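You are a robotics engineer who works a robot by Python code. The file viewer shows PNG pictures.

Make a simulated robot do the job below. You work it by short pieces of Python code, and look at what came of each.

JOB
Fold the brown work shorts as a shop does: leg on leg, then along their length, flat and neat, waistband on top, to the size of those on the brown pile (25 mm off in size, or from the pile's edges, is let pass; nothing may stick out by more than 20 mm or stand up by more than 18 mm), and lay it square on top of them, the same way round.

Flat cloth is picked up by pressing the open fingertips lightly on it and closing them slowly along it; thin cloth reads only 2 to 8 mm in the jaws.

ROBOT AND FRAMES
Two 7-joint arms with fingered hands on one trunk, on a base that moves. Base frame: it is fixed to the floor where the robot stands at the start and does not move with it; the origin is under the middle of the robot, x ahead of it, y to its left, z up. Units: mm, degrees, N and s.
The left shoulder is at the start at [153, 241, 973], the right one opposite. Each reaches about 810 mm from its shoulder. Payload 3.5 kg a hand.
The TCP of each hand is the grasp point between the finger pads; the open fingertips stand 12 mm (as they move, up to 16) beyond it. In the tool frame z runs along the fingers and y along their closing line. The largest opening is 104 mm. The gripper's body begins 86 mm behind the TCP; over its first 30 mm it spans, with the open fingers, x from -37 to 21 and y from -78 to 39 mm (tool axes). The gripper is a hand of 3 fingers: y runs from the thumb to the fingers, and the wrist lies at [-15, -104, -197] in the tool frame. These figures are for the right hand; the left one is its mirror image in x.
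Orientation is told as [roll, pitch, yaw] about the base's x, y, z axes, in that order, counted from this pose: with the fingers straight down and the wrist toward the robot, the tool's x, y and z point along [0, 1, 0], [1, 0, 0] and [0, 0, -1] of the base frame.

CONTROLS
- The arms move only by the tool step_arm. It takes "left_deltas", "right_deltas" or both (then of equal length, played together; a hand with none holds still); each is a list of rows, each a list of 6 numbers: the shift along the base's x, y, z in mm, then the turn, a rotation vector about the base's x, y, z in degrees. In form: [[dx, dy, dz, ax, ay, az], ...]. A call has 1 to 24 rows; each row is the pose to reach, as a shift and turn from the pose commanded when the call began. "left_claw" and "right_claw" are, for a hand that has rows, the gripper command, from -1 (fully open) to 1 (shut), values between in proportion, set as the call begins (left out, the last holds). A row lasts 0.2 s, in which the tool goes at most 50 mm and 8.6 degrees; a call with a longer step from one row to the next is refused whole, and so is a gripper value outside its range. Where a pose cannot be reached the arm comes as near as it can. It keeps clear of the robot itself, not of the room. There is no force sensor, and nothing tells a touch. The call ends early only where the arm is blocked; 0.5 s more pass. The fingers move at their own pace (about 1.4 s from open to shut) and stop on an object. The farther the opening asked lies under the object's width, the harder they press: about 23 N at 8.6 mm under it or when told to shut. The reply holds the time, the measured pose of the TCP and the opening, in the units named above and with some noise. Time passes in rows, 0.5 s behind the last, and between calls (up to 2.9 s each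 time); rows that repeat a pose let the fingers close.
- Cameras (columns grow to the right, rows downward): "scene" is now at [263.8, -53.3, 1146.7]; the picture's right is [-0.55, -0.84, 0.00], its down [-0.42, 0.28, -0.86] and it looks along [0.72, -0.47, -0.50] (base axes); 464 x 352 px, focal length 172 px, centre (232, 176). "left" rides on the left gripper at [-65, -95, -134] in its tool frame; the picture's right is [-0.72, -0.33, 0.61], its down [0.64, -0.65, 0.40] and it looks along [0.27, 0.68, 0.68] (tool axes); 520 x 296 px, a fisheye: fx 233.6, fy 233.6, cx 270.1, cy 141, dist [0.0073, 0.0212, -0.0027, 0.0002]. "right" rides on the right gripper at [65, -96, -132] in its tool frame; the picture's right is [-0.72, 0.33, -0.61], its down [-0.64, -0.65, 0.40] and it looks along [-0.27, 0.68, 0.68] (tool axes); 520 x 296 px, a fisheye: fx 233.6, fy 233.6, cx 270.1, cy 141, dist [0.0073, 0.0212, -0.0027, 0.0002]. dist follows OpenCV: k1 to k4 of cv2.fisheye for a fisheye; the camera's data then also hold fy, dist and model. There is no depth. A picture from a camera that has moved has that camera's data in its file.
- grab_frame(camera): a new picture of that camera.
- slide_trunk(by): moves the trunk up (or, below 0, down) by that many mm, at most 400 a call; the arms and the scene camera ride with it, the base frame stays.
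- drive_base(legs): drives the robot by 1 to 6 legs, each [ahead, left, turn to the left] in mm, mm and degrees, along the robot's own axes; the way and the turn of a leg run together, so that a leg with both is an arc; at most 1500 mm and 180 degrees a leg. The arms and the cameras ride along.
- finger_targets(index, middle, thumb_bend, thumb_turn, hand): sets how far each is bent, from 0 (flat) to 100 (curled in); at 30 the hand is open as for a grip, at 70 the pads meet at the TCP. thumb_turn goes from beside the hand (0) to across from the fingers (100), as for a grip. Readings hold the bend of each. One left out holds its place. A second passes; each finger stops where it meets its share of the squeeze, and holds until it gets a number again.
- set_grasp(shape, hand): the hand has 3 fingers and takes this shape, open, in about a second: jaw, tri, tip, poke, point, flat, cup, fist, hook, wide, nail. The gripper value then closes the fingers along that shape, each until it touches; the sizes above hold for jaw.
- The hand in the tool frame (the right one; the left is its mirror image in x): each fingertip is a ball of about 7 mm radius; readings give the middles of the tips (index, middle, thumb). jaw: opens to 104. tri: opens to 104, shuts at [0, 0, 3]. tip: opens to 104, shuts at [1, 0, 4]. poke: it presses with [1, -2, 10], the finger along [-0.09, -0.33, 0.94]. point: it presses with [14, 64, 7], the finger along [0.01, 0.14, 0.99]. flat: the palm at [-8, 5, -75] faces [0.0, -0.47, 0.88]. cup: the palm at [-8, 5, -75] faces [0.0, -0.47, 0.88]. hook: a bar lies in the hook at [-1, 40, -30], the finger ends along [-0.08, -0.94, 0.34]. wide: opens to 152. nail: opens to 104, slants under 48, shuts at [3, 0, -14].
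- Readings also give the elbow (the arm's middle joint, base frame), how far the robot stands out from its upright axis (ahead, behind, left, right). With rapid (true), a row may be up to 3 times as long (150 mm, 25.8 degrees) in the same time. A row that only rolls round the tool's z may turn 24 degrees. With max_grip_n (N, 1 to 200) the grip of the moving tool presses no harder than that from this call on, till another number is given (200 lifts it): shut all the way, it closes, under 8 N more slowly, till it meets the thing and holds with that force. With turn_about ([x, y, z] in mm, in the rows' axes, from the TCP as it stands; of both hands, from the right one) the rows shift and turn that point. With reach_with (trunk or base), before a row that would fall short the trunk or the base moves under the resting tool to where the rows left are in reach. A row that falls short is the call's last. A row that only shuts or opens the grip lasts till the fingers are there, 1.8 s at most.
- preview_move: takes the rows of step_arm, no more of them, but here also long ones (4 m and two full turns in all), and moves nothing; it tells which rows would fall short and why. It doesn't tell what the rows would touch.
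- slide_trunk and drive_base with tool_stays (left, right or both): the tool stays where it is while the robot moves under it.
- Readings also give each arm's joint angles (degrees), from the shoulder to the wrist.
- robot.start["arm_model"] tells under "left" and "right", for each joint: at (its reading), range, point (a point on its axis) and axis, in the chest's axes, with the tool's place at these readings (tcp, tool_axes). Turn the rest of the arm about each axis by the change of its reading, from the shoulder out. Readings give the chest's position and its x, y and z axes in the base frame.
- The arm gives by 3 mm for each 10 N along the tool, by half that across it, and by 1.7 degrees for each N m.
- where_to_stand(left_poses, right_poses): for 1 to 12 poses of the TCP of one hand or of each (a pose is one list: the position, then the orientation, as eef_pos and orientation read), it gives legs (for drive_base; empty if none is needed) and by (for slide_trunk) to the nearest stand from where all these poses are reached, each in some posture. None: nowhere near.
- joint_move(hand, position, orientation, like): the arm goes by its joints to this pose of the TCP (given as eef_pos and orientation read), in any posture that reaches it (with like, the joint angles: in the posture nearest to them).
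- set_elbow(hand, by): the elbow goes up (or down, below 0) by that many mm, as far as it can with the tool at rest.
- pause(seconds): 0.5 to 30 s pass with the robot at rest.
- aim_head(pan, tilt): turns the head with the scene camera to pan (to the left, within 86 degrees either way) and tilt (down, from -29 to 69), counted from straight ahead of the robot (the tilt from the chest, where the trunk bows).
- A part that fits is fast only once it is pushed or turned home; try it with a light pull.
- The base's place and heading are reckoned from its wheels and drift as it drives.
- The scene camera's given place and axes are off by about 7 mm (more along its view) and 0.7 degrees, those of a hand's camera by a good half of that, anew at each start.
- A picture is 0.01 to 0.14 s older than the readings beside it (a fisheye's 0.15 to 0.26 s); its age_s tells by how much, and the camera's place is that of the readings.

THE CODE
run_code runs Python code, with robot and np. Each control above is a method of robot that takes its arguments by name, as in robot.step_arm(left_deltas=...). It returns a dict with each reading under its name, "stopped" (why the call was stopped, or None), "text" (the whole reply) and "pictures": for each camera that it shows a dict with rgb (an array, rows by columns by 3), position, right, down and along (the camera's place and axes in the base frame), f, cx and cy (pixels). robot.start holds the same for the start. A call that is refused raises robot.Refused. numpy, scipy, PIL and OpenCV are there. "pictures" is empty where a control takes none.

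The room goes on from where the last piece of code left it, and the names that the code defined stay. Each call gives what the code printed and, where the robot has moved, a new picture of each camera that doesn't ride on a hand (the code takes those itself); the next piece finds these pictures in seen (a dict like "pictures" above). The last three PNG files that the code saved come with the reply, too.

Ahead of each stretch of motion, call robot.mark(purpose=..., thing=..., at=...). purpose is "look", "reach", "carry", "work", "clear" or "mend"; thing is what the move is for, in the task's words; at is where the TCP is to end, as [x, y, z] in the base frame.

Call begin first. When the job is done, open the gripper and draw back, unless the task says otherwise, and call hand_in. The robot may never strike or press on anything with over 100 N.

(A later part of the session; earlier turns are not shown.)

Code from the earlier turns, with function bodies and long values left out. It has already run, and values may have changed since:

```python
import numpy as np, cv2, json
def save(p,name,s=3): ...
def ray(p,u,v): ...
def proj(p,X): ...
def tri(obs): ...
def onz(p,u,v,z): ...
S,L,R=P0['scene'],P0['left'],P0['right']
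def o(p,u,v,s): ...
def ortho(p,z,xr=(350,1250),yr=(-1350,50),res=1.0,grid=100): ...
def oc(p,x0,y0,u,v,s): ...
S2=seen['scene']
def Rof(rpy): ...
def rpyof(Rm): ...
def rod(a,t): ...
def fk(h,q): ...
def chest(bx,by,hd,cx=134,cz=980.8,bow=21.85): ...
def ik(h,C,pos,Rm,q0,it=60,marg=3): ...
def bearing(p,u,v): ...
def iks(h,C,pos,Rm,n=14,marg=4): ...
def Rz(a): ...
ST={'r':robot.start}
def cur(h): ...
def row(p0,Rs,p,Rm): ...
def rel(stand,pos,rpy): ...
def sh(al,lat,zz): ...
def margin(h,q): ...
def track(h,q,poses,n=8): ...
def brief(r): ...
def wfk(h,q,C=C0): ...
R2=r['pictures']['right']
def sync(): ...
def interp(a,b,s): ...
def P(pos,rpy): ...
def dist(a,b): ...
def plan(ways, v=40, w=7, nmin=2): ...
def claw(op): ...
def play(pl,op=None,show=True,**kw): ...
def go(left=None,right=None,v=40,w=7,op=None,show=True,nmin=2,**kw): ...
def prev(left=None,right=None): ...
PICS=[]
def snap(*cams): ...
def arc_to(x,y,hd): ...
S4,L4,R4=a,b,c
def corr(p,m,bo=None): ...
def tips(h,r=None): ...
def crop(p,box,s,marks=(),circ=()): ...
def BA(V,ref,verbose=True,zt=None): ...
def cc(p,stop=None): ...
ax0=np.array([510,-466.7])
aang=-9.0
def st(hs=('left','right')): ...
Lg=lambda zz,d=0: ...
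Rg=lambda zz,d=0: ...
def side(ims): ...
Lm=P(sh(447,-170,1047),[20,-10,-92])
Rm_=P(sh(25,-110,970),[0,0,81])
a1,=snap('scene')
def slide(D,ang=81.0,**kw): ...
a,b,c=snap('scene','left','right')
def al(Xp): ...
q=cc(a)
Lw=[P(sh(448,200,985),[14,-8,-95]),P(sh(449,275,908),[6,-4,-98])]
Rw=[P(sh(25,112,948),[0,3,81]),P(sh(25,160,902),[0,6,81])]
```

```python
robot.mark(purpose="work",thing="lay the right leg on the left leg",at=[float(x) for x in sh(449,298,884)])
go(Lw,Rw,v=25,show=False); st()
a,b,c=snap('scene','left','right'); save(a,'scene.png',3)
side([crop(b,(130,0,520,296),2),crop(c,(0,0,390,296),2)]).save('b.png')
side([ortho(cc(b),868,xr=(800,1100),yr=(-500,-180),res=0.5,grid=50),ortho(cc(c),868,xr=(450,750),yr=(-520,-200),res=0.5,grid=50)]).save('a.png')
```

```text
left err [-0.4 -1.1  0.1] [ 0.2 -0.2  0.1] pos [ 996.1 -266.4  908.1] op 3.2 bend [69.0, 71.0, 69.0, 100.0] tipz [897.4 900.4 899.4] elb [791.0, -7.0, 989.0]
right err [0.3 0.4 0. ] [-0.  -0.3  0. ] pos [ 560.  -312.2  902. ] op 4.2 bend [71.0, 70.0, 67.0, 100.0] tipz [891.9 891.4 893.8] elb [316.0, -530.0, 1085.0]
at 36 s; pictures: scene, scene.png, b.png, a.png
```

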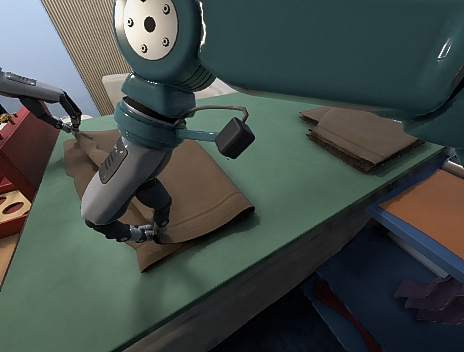

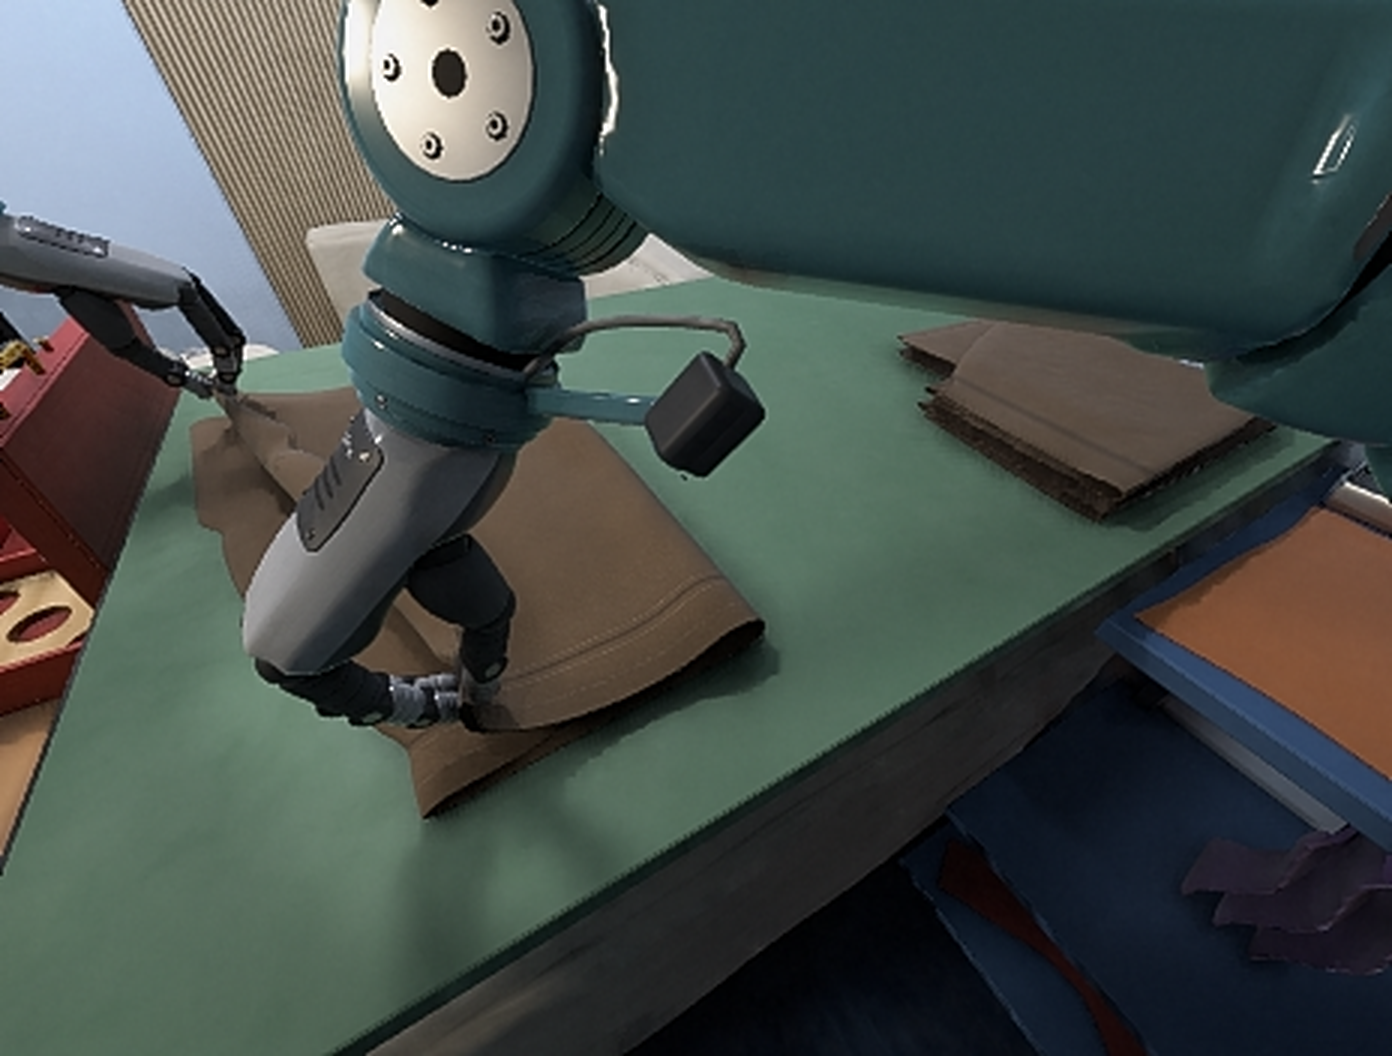

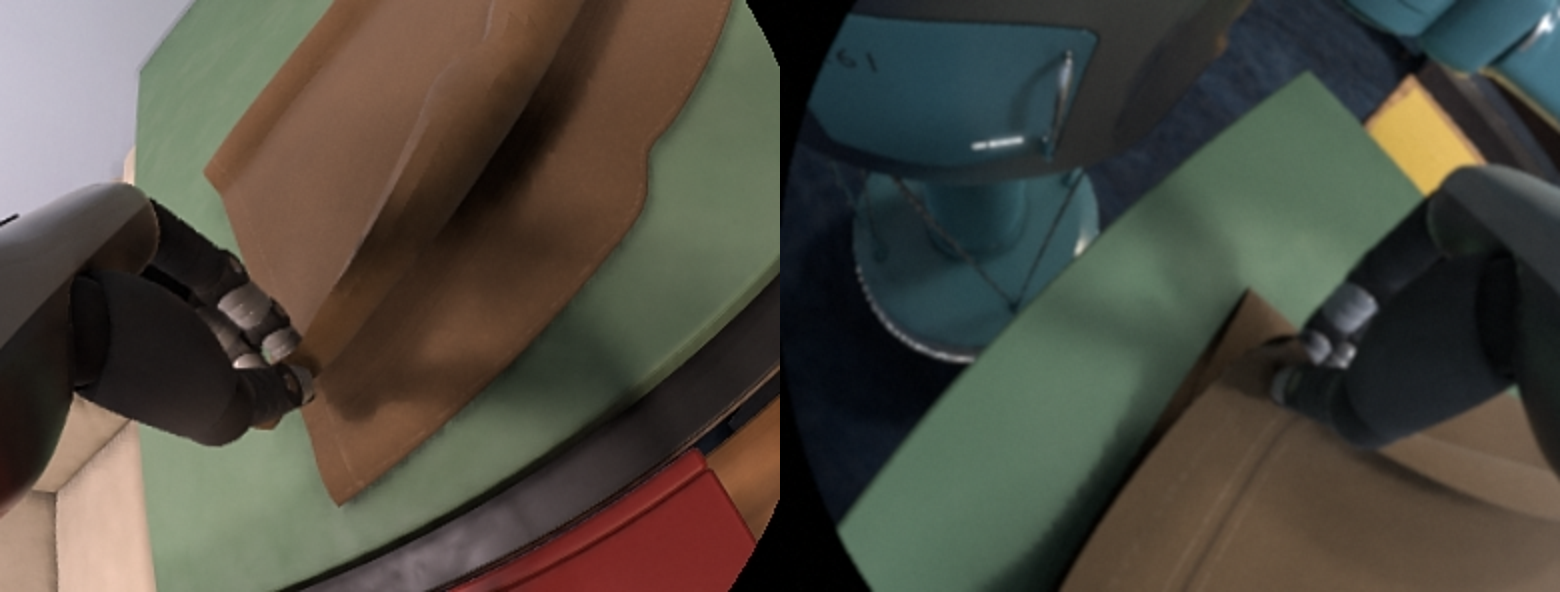

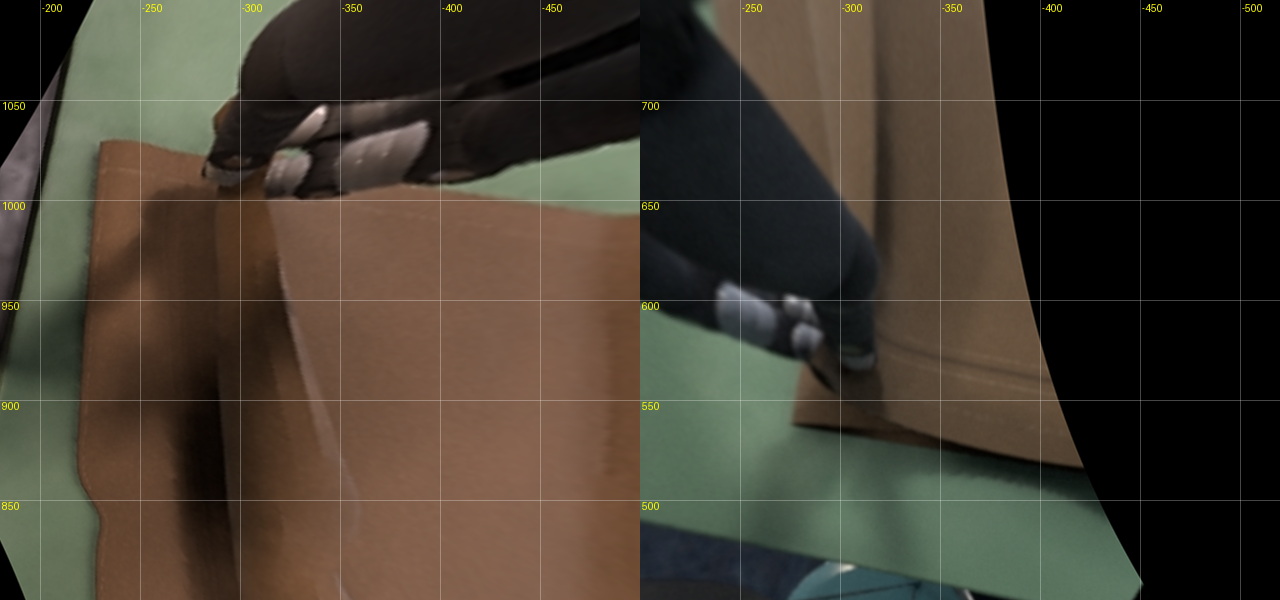

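```python
Le=P(sh(451,299,886),[5,-6,-98]); Re=P(sh(24,182,886),[0,12,81])
prev(Le,Re)
go(Le,Re,v=15,show=False); st()
a,b,c=snap('scene','left','right'); save(a,'scene.png',3)
side([crop(b,(130,0,520,296),2),crop(c,(0,0,390,296),2)]).save('b.png')
side([ortho(cc(b),870,xr=(700,1100),yr=(-500,-180),res=0.5,grid=50),ortho(cc(c),870,xr=(450,850),yr=(-520,-200),res=0.5,grid=50)]).save('a.png')
```

```text
every row is in reach
left fingertips at the last pose, as now bent (base frame): [[996.0, -251.0, 883.0], [1012.0, -248.0, 886.0], [1001.0, -238.0, 884.0]]
right fingertips at the last pose, as now bent (base frame): [[561.0, -286.0, 882.0], [574.0, -286.0, 882.0], [562.0, -300.0, 886.0]]
left err [-0.9 -1.   0.3] [0.2 0.1 0.2] pos [1001.3 -242.9  886.3] op 3.2 bend [69.0, 71.0, 69.0, 100.0] tipz [876.  878.5 877.4] elb [786.0, 11.0, 982.0]
right err [-0.1  0.1  0.2] [ 0.2  0.1 -0. ] pos [ 562.1 -290.6  886.2] op 4.2 bend [71.0, 70.0, 67.0, 100.0] tipz [875.6 874.9 878.9] elb [330.0, -502.0, 1096.0]
at 38 s; pictures: scene, scene.png, b.png, a.png
```

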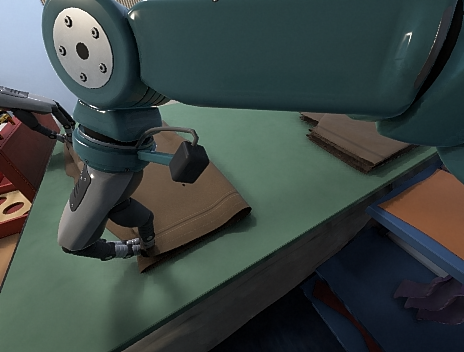

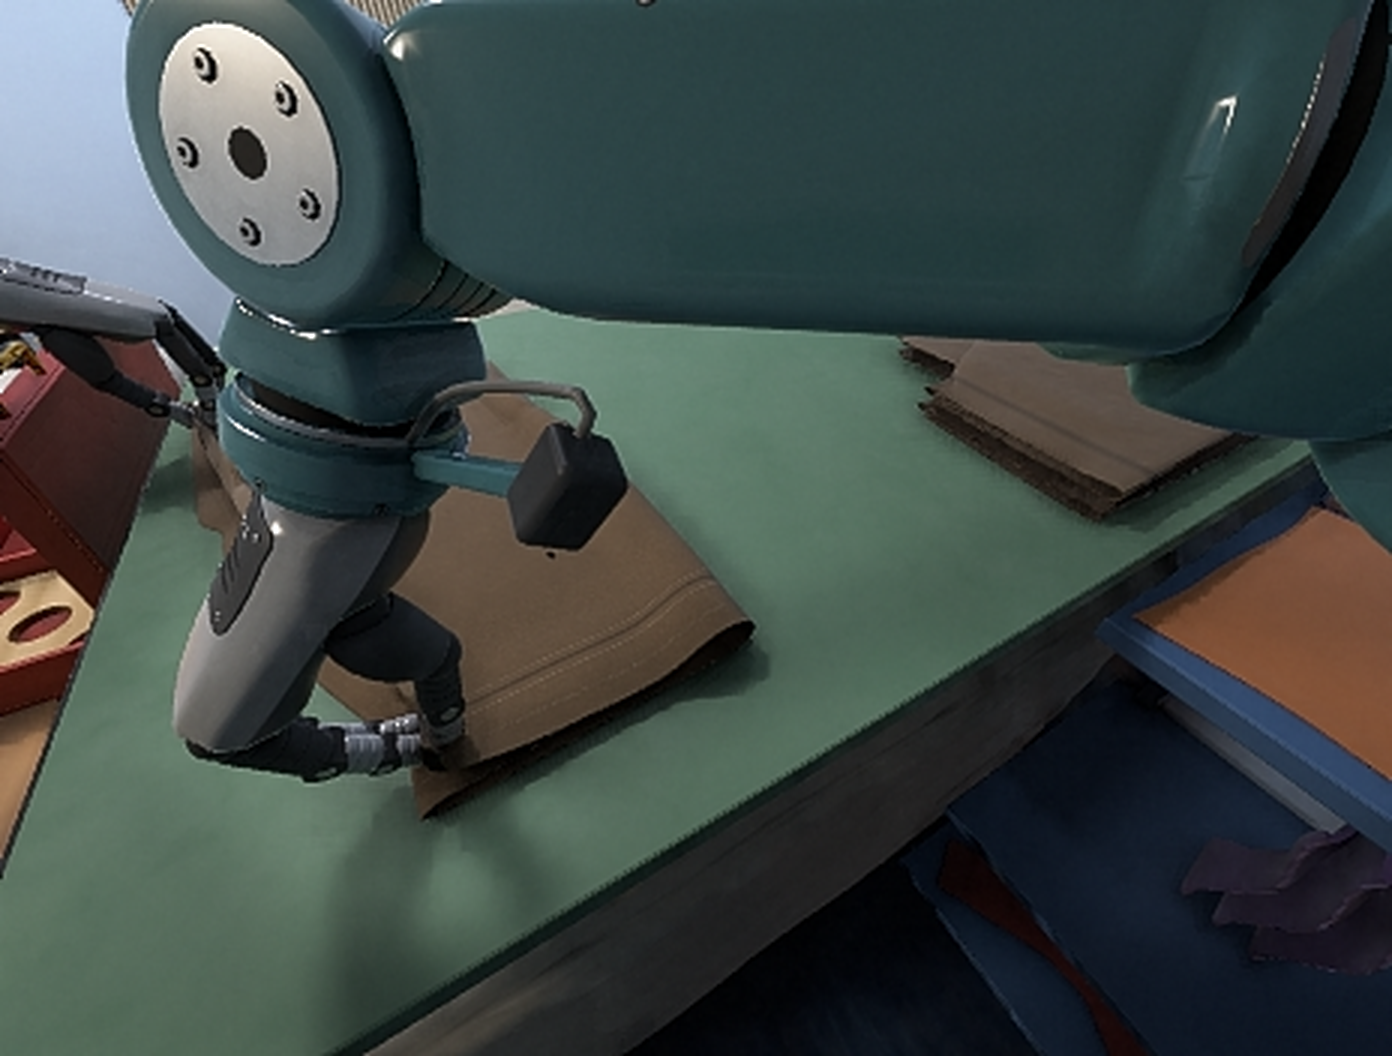

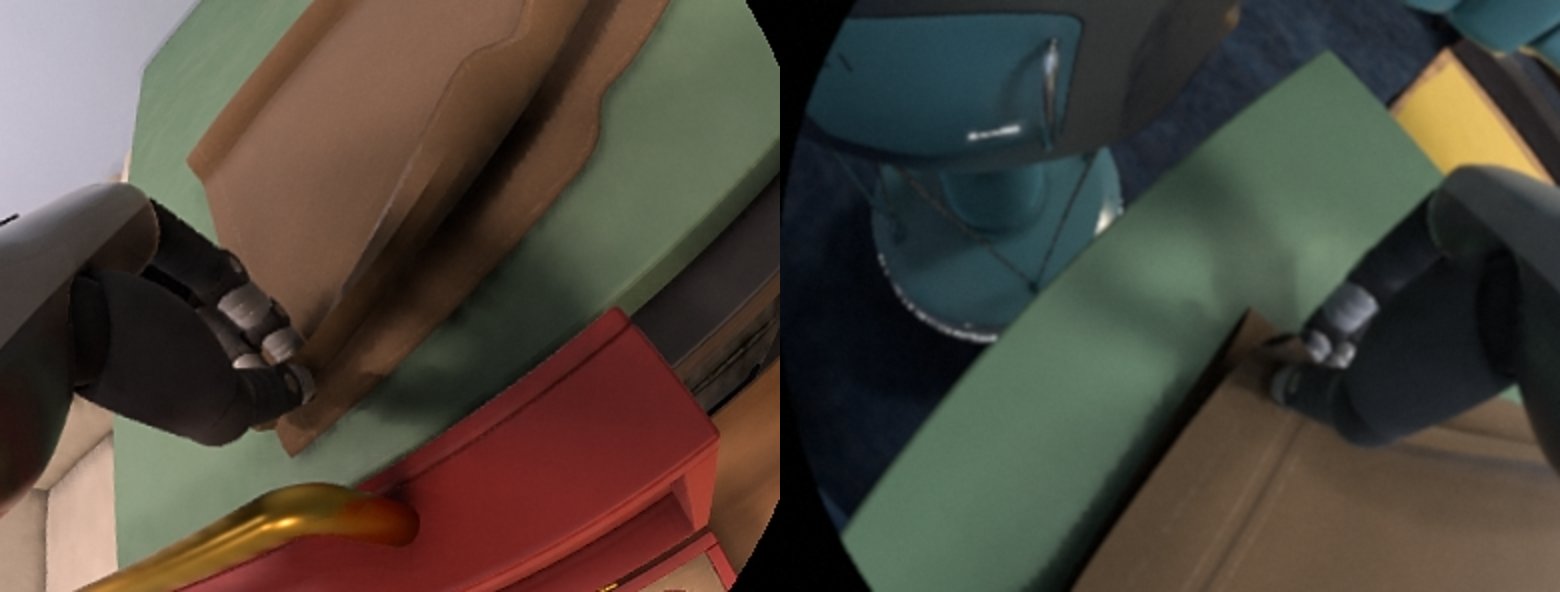

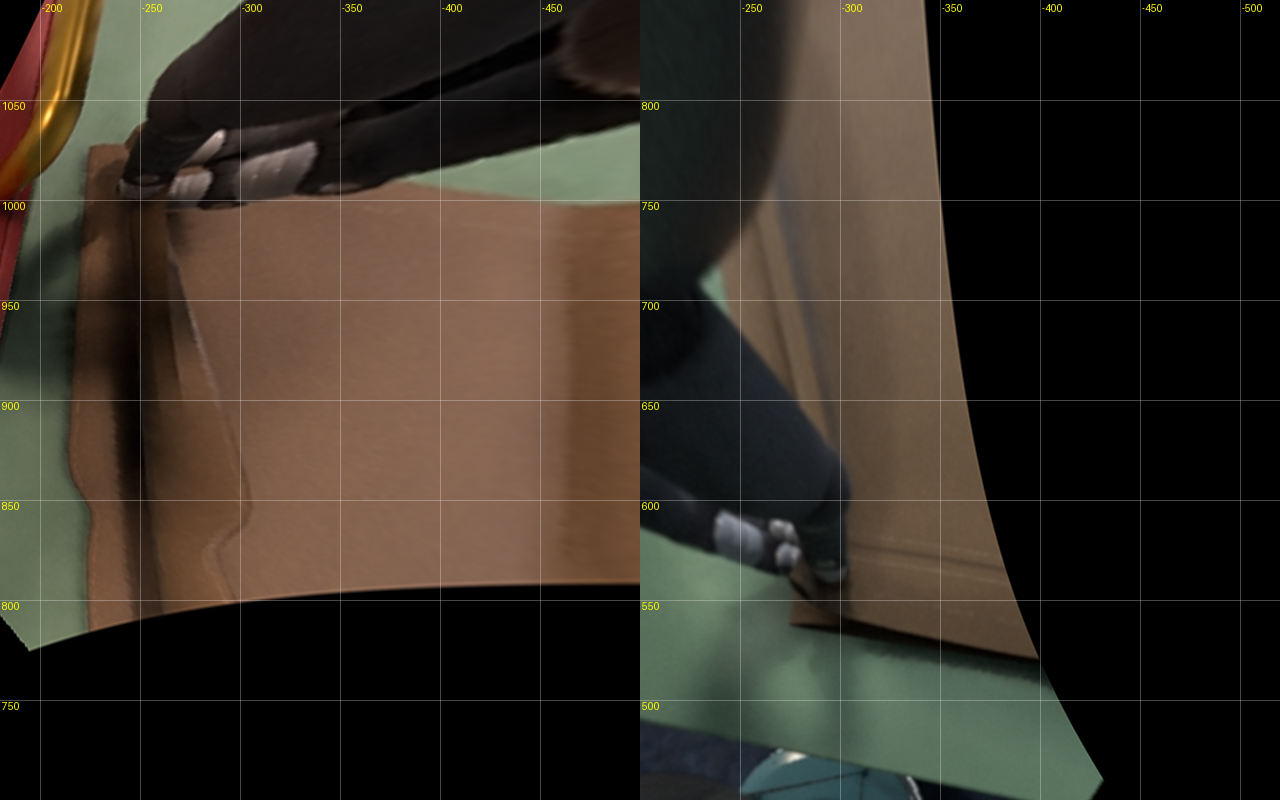

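```python
robot.mark(purpose="clear",thing="the side seam of the shorts",at=[float(x) for x in sh(440,290,990)])
go(P(sh(451,305,888),[5,-4,-98]),P(sh(24,192,887),[0,10,81]),op={'left':18,'right':18},nmin=3,show=False); st()
go([P(sh(451,318,897),[5,0,-98]),P(sh(440,300,960),[8,0,-92])],[P(sh(24,208,895),[0,6,81]),P(sh(24,190,950),[0,0,72])],v=18,show=False); st()
a,b,c=snap('scene','left','right'); save(a,'scene.png',3)
side([crop(b,(130,0,520,296),2),crop(c,(0,0,390,296),2)]).save('b.png')
side([ortho(cc(b),870,xr=(650,1100),yr=(-560,-180),res=0.5,grid=50),ortho(cc(c),870,xr=(450,900),yr=(-560,-200),res=0.5,grid=50)]).save('a.png')
```

```text
left err [-0.4 -1.   0.8] [-0.2  0.1  0.2] pos [1002.8 -237.   888.8] op 15.9 bend [62.0, 63.0, 65.0, 100.0] tipz [878.8 880.2 877.4] elb [786.0, 9.0, 984.0]
right err [-0.  -0.2  0. ] [-0.3  0.1 -0. ] pos [ 563.7 -281.   887. ] op 18.5 bend [62.0, 63.0, 62.0, 100.0] tipz [872.9 874.2 879.9] elb [333.0, -501.0, 1094.0]
left err [-0.2 -0.2  0.9] [ 0.1 -0.  -0.1] pos [ 991.3 -239.4  960.9] op 16.4 bend [63.0, 63.0, 64.0, 100.0] tipz [949.4 951.7 950.8] elb [788.0, -3.0, 1006.0]
right err [0.1 0.2 0.1] [-0.2 -0.2  0.2] pos [ 563.5 -282.6  950.1] op 19.1 bend [63.0, 63.0, 62.0, 100.0] tipz [938.9 940.1 940.4] elb [306.0, -526.0, 1108.0]
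at 41 s; pictures: scene, scene.png, b.png, a.png
```

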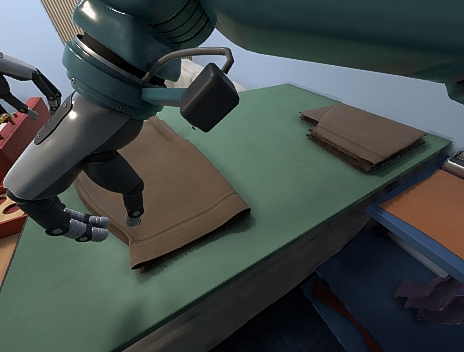

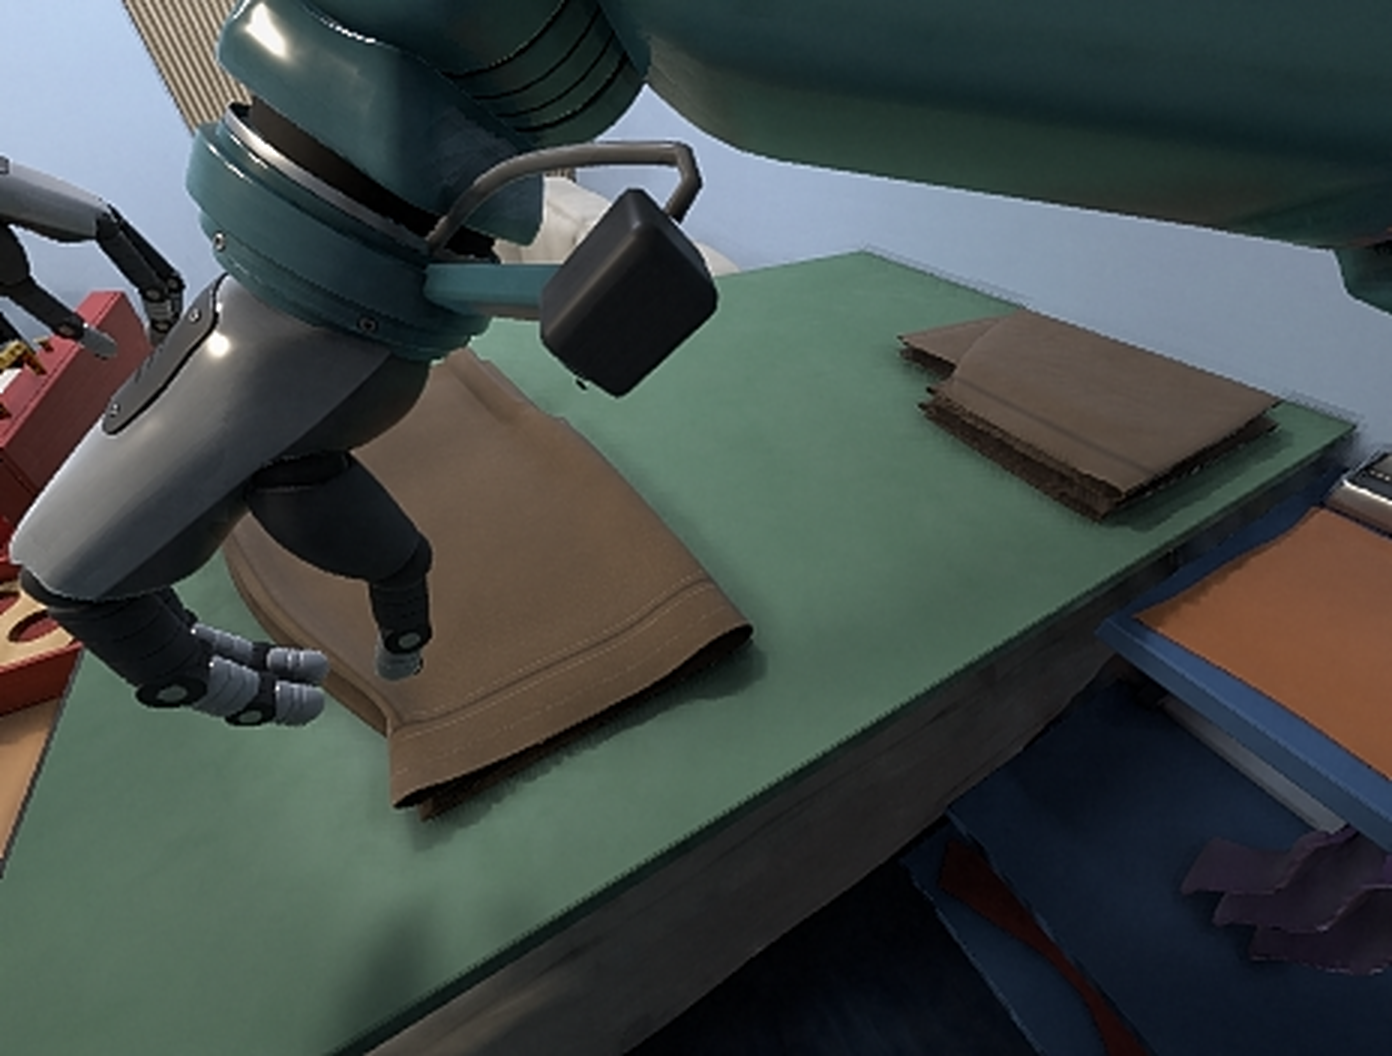

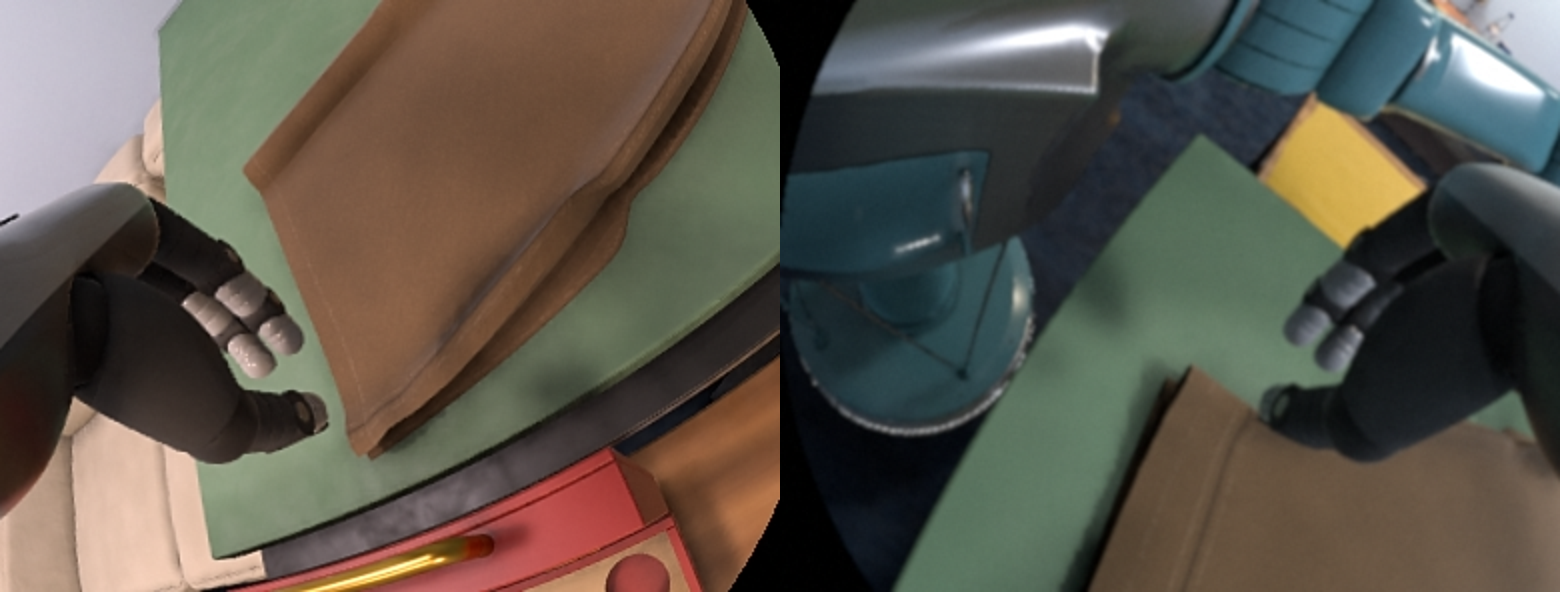

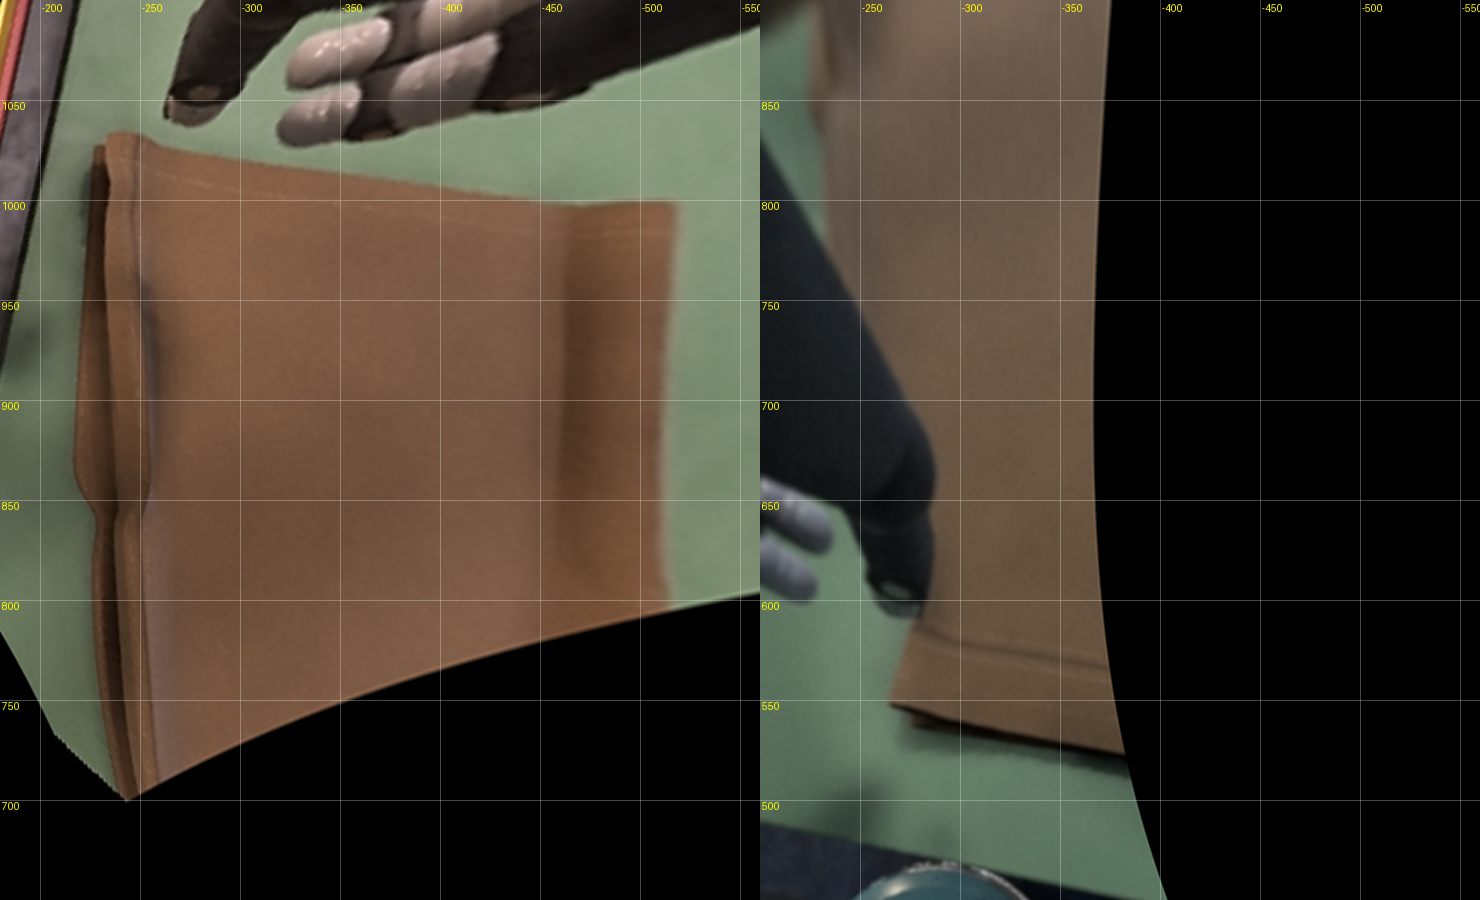

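```python
S8,L8,R8=a,b,c
Lprev=[p for p in PICS if p['cam']=='left']
print('inner corner',tri([oc(cc(L8),130,0,245,171,2),o(cc(S8),468,349,3)]))
print('inner corner 2',tri([oc(cc(L8),130,0,245,171,2),oc(cc(Lprev[-2]),130,0,187,160,2)]))
print('waist fold',onz(*o(cc(S8),752,630,3),872), al(onz(*o(cc(S8),752,630,3),872)))
crop(L8,(230,0,520,250),5).save('a.png')
crop(S8,(120,100,270,285),6).save('b.png')
crop(Lprev[-2],(200,0,400,150),6).save('c.png')
```

```text
inner corner (array([ 993.1, -492. ,  879.9]), [[0.4, 0.2], [0.0, -0.2]])
inner corner 2 (array([ 990.5, -480.3,  887.5]), [[-0.1, 0.0], [0.1, -0.0]])
waist fold [ 511.90707331 -460.5655076   872.        ] [0.9 6.4]
at 41 s; pictures: a.png, b.png, c.png
```

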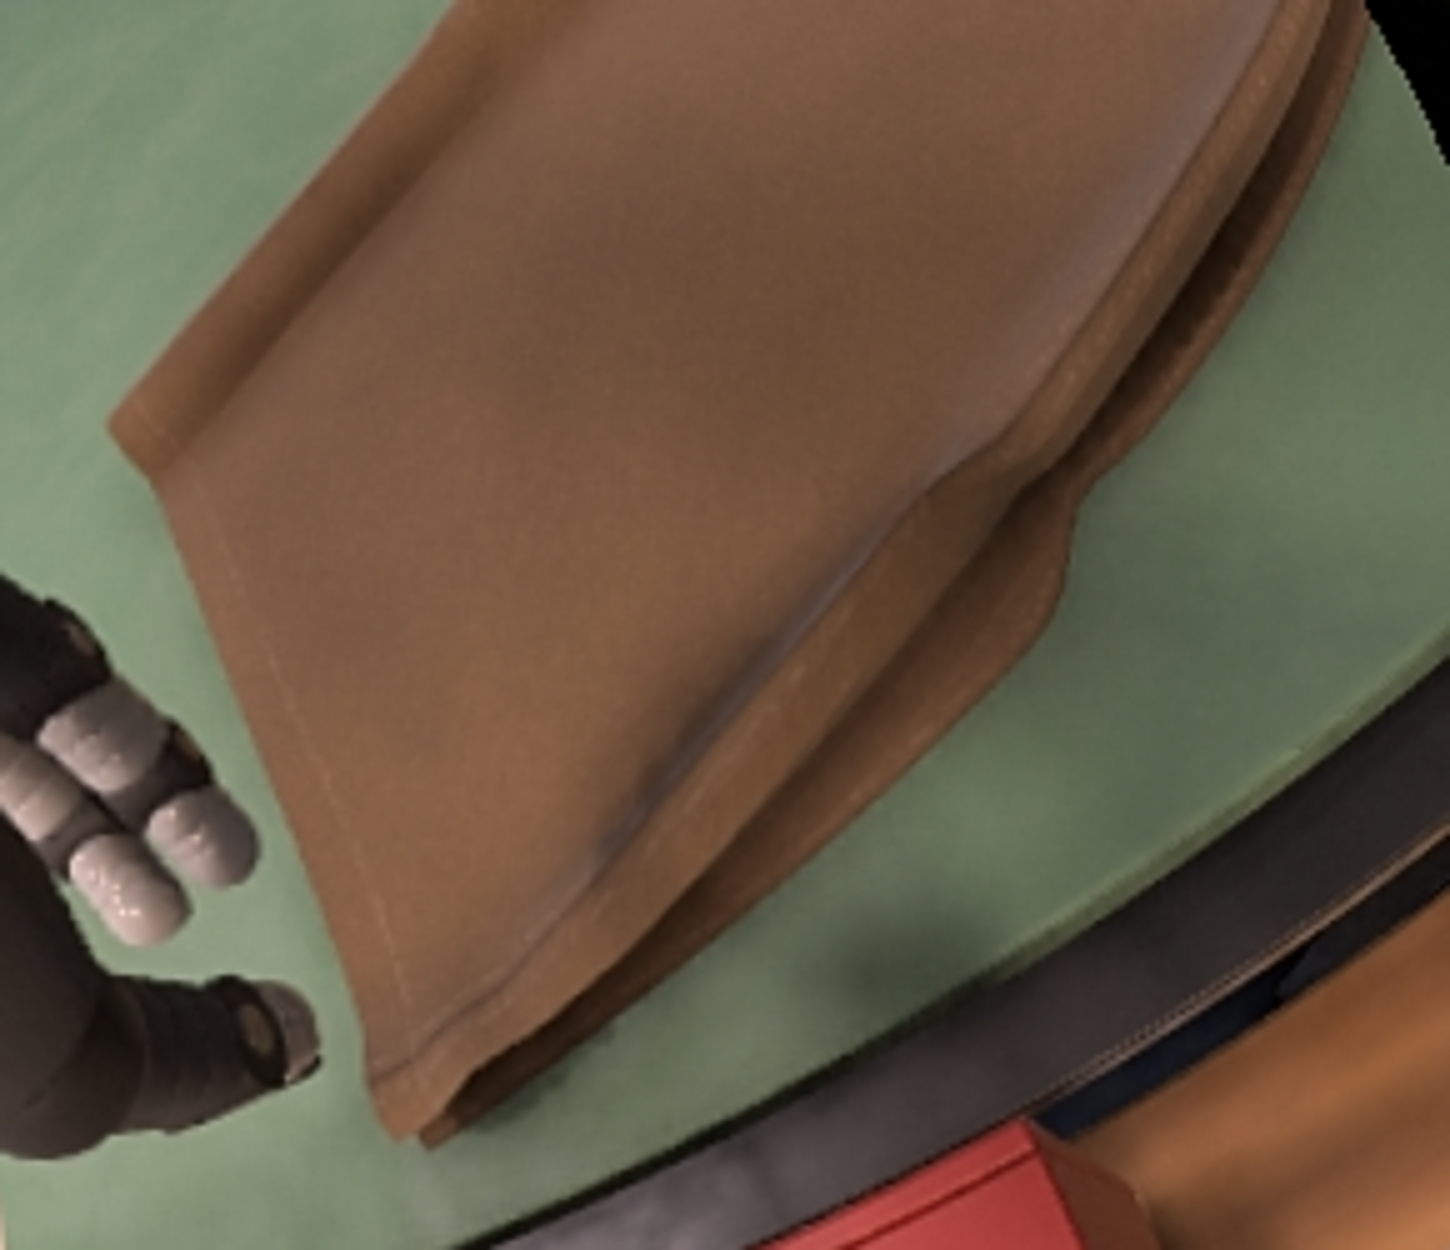

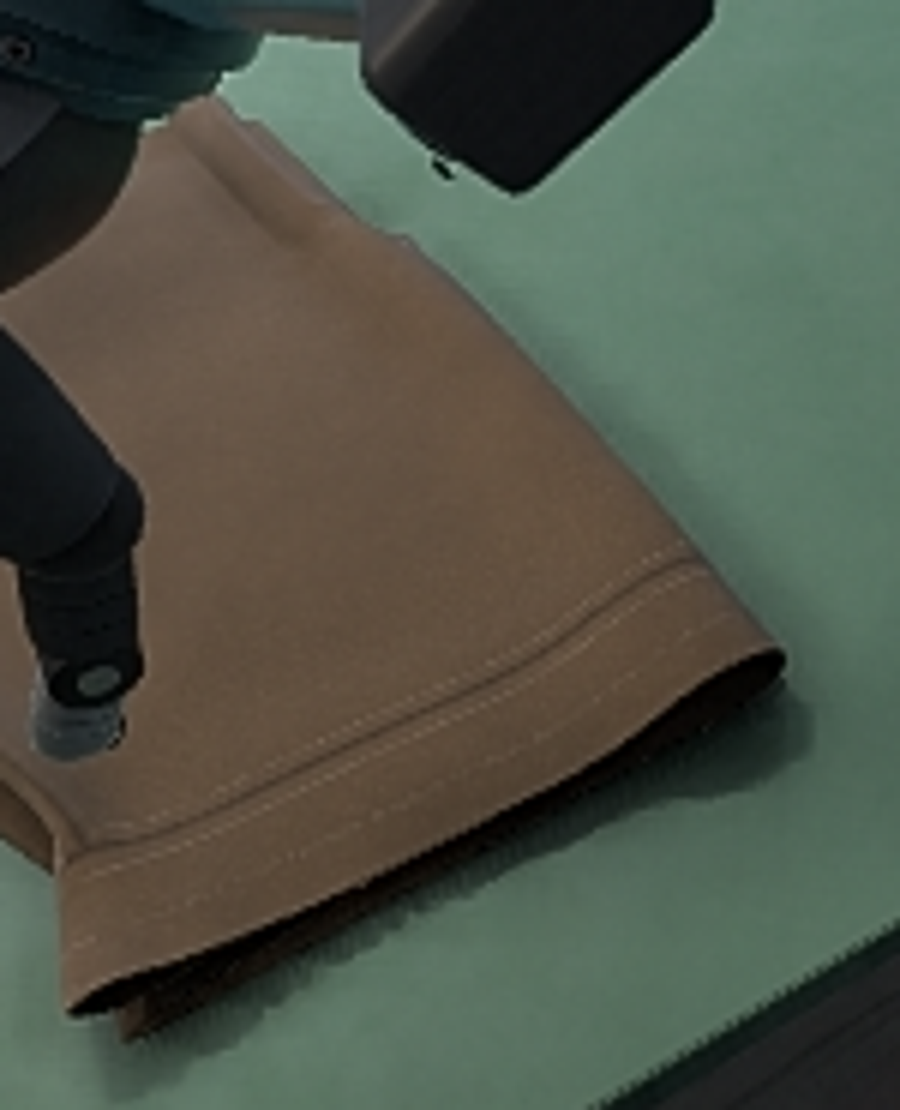

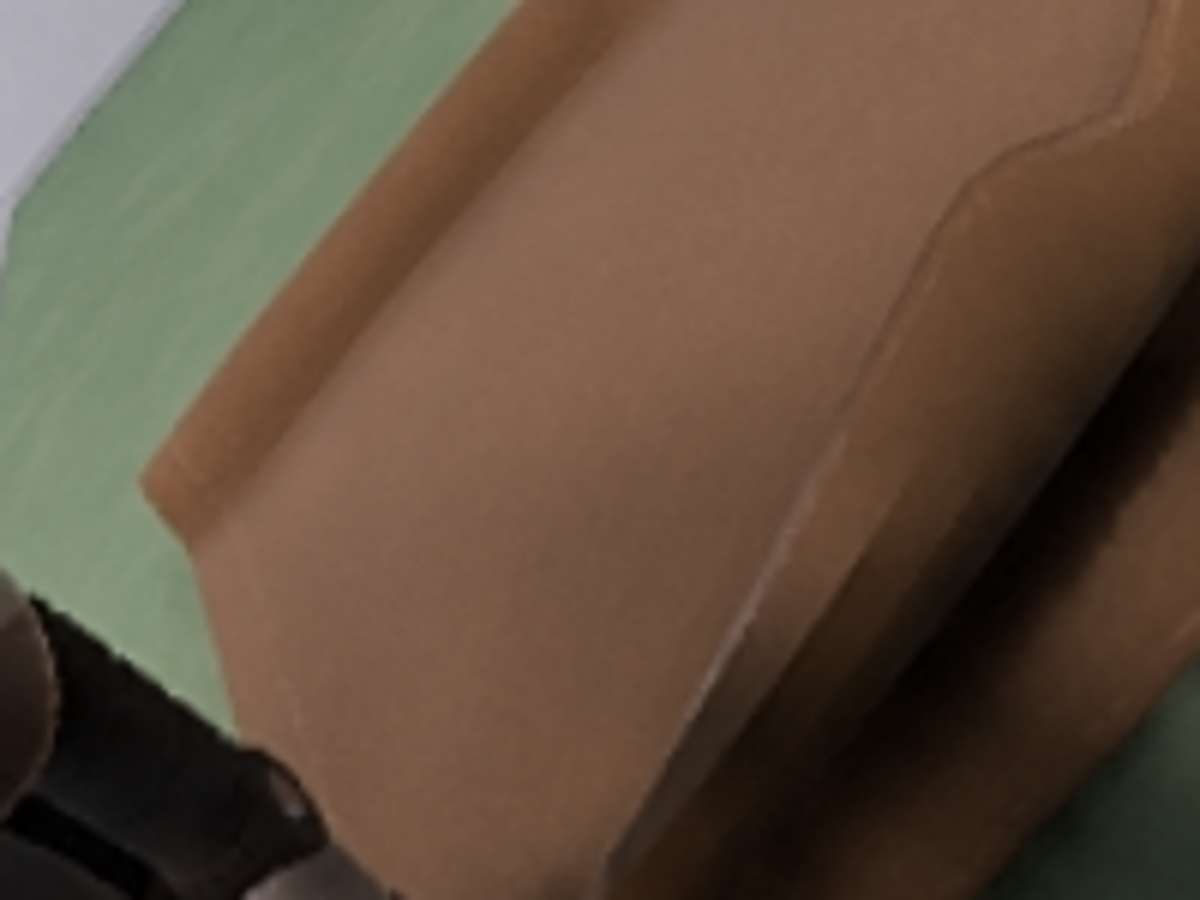

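```python
pO=np.array([365.2,-1015.3]); pang=-11.7
def pf(e1,e2,zz):
    a_=np.radians(pang); return np.r_[pO+e1*np.array([np.cos(a_),np.sin(a_)])+e2*np.array([-np.sin(a_),np.cos(a_)]),zz]
def pal(Xp):
    a_=np.radians(pang); d=np.array(Xp)[:2]-pO; return np.round([d@[np.cos(a_),np.sin(a_)],d@[-np.sin(a_),np.cos(a_)]],1)
def Rtp(yaw,pitch,roll):  # roll about the closing axis first, then pitch about the fold line, then yaw
    return Rof([roll,pitch,yaw])
seedR=[[140,20,-85,70,110,-95,30],[150,0,-80,60,60,-90,60],[134,0,-83,68,141,-87,-62],[120,30,-60,50,80,-80,60]]
seedL=[[140,20,-70,60,90,-95,50],[124,41,-76,49,84,-69,-20],[150,0,-70,55,90,-100,60]]
def best(h,C,pos,Rm):
    out=[ik(h,C,pos,Rm,s,marg=5) for s in (seedR if h=='right' else seedL)]
    return min(out,key=lambda a:(round(a[1]),-margin(h,a[0])))
path=[(320,285,-35),(225,185,-25),(110,100,-12),(20,30,0)]
for stand in [(175,-395,-62),(175,-395,-68),(175,-395,-74)]:
  for rr in (0,15):
    C=chest(*stand); print(stand,'roll R',rr)
    for h,e1,ro in (('right',44,rr),('left',244,0)):
        res=[best(h,C,pf(e1,e2,887+hh),Rtp(pang-90,pt,ro)) for e2,hh,pt in path]
        print('   ',h,[(round(e),q.round(0).astype(int).tolist()) for q,e,el in res])
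```

```text
(175, -395, -62) roll R 0
    right [(122, [165, -14, -78, 76, 74, -110, 101]), (42, [165, -11, -95, 81, 91, -110, 114]), (0, [155, -1, -104, 84, 91, -105, 114]), (0, [143, 9, -107, 80, 86, -95, 104])]
    left [(0, [129, 65, -47, 98, 105, -74, 6]), (0, [123, 56, -57, 98, 95, -68, 8]), (0, [123, 35, -71, 77, 90, -67, 4]), (0, [122, 4, -72, 27, 88, -72, -17])]
(175, -395, -62) roll R 15
    right [(91, [165, -10, -75, 86, 72, -110, 112]), (16, [165, -6, -91, 93, 86, -110, 128]), (0, [155, 8, -102, 100, 84, -97, 128]), (0, [143, 19, -105, 95, 79, -86, 118])]
    left [(0, [129, 65, -47, 98, 105, -74, 6]), (0, [123, 56, -57, 98, 95, -68, 8]), (0, [123, 35, -71, 77, 90, -67, 4]), (0, [122, 4, -72, 27, 88, -72, -17])]
(175, -395, -68) roll R 0
    right [(113, [165, -18, -74, 74, 71, -110, 99]), (33, [165, -18, -92, 74, 88, -110, 110]), (0, [155, -10, -103, 75, 90, -102, 109]), (0, [141, -1, -106, 69, 87, -92, 99])]
    left [(0, [132, 73, -46, 100, 107, -77, 6]), (0, [123, 66, -57, 103, 98, -70, 9]), (0, [123, 46, -71, 84, 90, -69, 7]), (0, [121, 21, -76, 49, 89, -72, -6])]
(175, -395, -68) roll R 15
    right [(81, [165, -17, -72, 78, 68, -110, 108]), (6, [165, -14, -88, 84, 84, -110, 124]), (0, [155, -1, -101, 92, 84, -94, 124]), (0, [142, 9, -104, 86, 80, -83, 115])]
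    left [(0, [132, 73, -46, 100, 107, -77, 6]), (0, [123, 66, -57, 103, 98, -70, 9]), (0, [123, 46, -71, 84, 90, -69, 7]), (0, [121, 21, -76, 49, 89, -72, -6])]
(175, -395, -74) roll R 0
    right [(112, [165, -18, -69, 78, 69, -110, 101]), (45, [165, -18, -85, 78, 85, -110, 111]), (1, [145, -18, -90, 65, 75, -109, 102]), (0, [129, -12, -85, 55, 65, -102, 89])]
    left [(0, [135, 81, -46, 100, 108, -82, 5]), (0, [124, 76, -56, 106, 100, -72, 8]), (0, [123, 57, -71, 90, 91, -70, 8]), (0, [120, 35, -76, 61, 88, -73, -1])]
(175, -395, -74) roll R 15
    right [(77, [165, -18, -67, 82, 66, -110, 110]), (13, [165, -18, -85, 82, 81, -107, 121]), (0, [155, -9, -100, 84, 84, -90, 120]), (0, [141, -1, -104, 76, 82, -80, 110])]
    left [(0, [135, 81, -46, 100, 108, -82, 5]), (0, [124, 76, -56, 106, 100, -72, 8]), (0, [123, 57, -71, 90, 91, -70, 8]), (0, [120, 35, -76, 61, 88, -73, -1])]
at 41 s; pictures: none, as the robot has not moved
```

```python
import itertools
for stand in [(175,-395,-60),(175,-395,-68)]:
    C=chest(*stand); print(stand)
    for e2,hh in [(380,250),(320,230),(225,172),(110,95)]:
        ok=[]
        for dy,pt,ro in itertools.product((0,15,30),(0,-15,-30,-45),(0,15,30)):
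            q,e,el=min((ik('right',C,pf(44,e2,887+hh),Rof([ro,pt,pang-90+dy]),s,marg=5,it=40) for s in seedR[:2]),key=lambda a:a[1])
            if e<1.5: ok.append((dy*dy+0.4*pt*pt+ro*ro,dy,pt,ro,q.round(0).astype(int).tolist()))
        print('  ',e2,hh,[a[1:] for a in sorted(ok)[:3]])
```

```text
(175, -395, -60)
   380 250 [(15, 0, 30, [165, -9, -64, 84, 94, -110, 135]), (30, 0, 15, [165, -12, -65, 74, 98, -110, 109]), (30, 0, 30, [155, -7, -56, 90, 87, -108, 124])]
   320 230 [(15, 0, 30, [157, -1, -66, 94, 90, -109, 134]), (30, 0, 15, [165, -1, -76, 84, 103, -101, 106]), (15, -15, 30, [163, -3, -71, 99, 84, -110, 133])]
   225 172 [(0, 0, 15, [165, 1, -92, 87, 105, -103, 128]), (15, 0, 0, [161, -2, -89, 79, 103, -108, 103]), (0, -15, 15, [165, -4, -91, 92, 94, -110, 130])]
   110 95 [(0, 0, 0, [153, 5, -103, 83, 97, -103, 110]), (0, -15, 0, [152, 2, -101, 89, 85, -110, 117]), (0, 0, 15, [140, 15, -84, 98, 79, -109, 124])]
(175, -395, -68)
   380 250 [(15, 0, 30, [164, -18, -60, 77, 89, -108, 129]), (30, 0, 30, [165, -9, -66, 84, 97, -92, 118]), (30, -15, 30, [157, -14, -57, 92, 75, -106, 119])]
   320 230 [(15, 0, 15, [165, -16, -70, 68, 97, -109, 111]), (0, 0, 30, [165, -14, -70, 78, 93, -109, 138]), (15, 0, 30, [155, -10, -61, 86, 84, -108, 128])]
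   225 172 [(0, 0, 15, [156, -9, -80, 77, 93, -109, 123]), (15, 0, 0, [158, -13, -83, 67, 96, -109, 97]), (0, -15, 15, [162, -13, -85, 82, 88, -110, 124])]
   110 95 [(0, 0, 0, [152, -7, -101, 70, 97, -100, 103]), (0, -15, 0, [155, -11, -104, 77, 88, -102, 111]), (0, 0, 15, [135, 2, -79, 87, 73, -109, 117])]
at 41 s; pictures: none, as the robot has not moved
```

```python
Rp=[p for p in PICS if p['cam']=='right']
A_=ST['r']['robot x, y, heading']
for u1,u2 in [((380,68),(208,153)),((325,165),(185,265))]:
    Xc,e=tri([oc(cc(Rp[-4]),0,0,*u1,2),oc(cc(R8),0,0,*u2,2)]); print('plate',(Rz(-A_[2])@(Xc-[A_[0],A_[1],0])).round(0),e)
def torel(stand,pose): return Rz(-stand[2])@(pose[0]-[stand[0],stand[1],0]),Rz(-stand[2])@pose[1]
def toworld(stand,pose): return Rz(stand[2])@pose[0]+[stand[0],stand[1],0],Rz(stand[2])@pose[1]
def here():
    r=ST['r']; cx_=np.array(r['chest axes'][0]); return tuple(r['robot x, y, heading'])
def via(stand,pose): return toworld(here(),torel(stand,pose))
G=(172,-392,-12); Bq=(172,-392,-62)
gl=lambda zz:P(sh(275,250,zz),[0,0,aang]); gr=lambda zz:P(sh(275,50,zz),[8,-1,aang])
def lay(e2,hh,pl_=0,dy=0,ro=8,pr_=0): return P(pf(244,e2,887+hh),[0,pl_,pang-90]),P(pf(44,e2,887+hh),[ro,pr_,pang-90+dy])
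lays=[lay(350,245,-25,18,28,-5),lay(225,172,-15,8,18,-5),lay(110,95,-5,0,10,0),lay(20,30)]
Lw=[via(G,gl(1010)),via(G,gl(878)),via(G,P(sh(265,250,1000),[0,-10,aang]))]+[via(Bq,x[0]) for x in lays]
Rw=[via(G,gr(1010)),via(G,gr(878)),via(G,P(sh(265,50,1000),[10,-10,aang]))]+[via(Bq,x[1]) for x in lays]
print(Lw[0][0],Rw[0][0])
for n in (1,2,3,4,7): prev(Lw[:n],Rw[:n])
```

```text
plate [199.  97. 874.] [[0.5, 0.8], [-1.0, -1.0]]
plate [207.  87. 756.] [[-0.3, -0.4], [0.5, 0.4]]
[ 767.39312359 -455.1759052  1010.        ] [ 606.82962855 -574.42088019 1010.        ]
every row is in reach
left fingertips at the last pose, as now bent (base frame): [[772.0, -472.0, 1006.0], [785.0, -462.0, 1006.0], [757.0, -442.0, 1007.0]]
right fingertips at the last pose, as now bent (base frame): [[621.0, -583.0, 1007.0], [608.0, -593.0, 1005.0], [597.0, -560.0, 1007.0]]
every row is in reach
left fingertips at the last pose, as now bent (base frame): [[772.0, -472.0, 874.0], [785.0, -462.0, 874.0], [757.0, -442.0, 875.0]]
right fingertips at the last pose, as now bent (base frame): [[621.0, -583.0, 875.0], [608.0, -593.0, 873.0], [597.0, -560.0, 875.0]]
every row is in reach
left fingertips at the last pose, as now bent (base frame): [[766.0, -464.0, 999.0], [779.0, -454.0, 999.0], [751.0, -435.0, 994.0]]
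right fingertips at the last pose, as now bent (base frame): [[616.0, -575.0, 1000.0], [603.0, -586.0, 997.0], [591.0, -553.0, 994.0]]
every row is in reach
left fingertips at the last pose, as now bent (base frame): [[738.0, -389.0, 1135.0], [755.0, -391.0, 1135.0], [747.0, -359.0, 1122.0]]
right fingertips at the last pose, as now bent (base frame): [[558.0, -366.0, 1133.0], [543.0, -370.0, 1125.0], [545.0, -335.0, 1128.0]]
every row is in reach
left fingertips at the last pose, as now bent (base frame): [[703.0, -717.0, 913.0], [720.0, -719.0, 913.0], [713.0, -685.0, 914.0]]
right fingertips at the last pose, as now bent (base frame): [[517.0, -696.0, 914.0], [500.0, -695.0, 912.0], [515.0, -663.0, 914.0]]
at 41 s; pictures: scene
```

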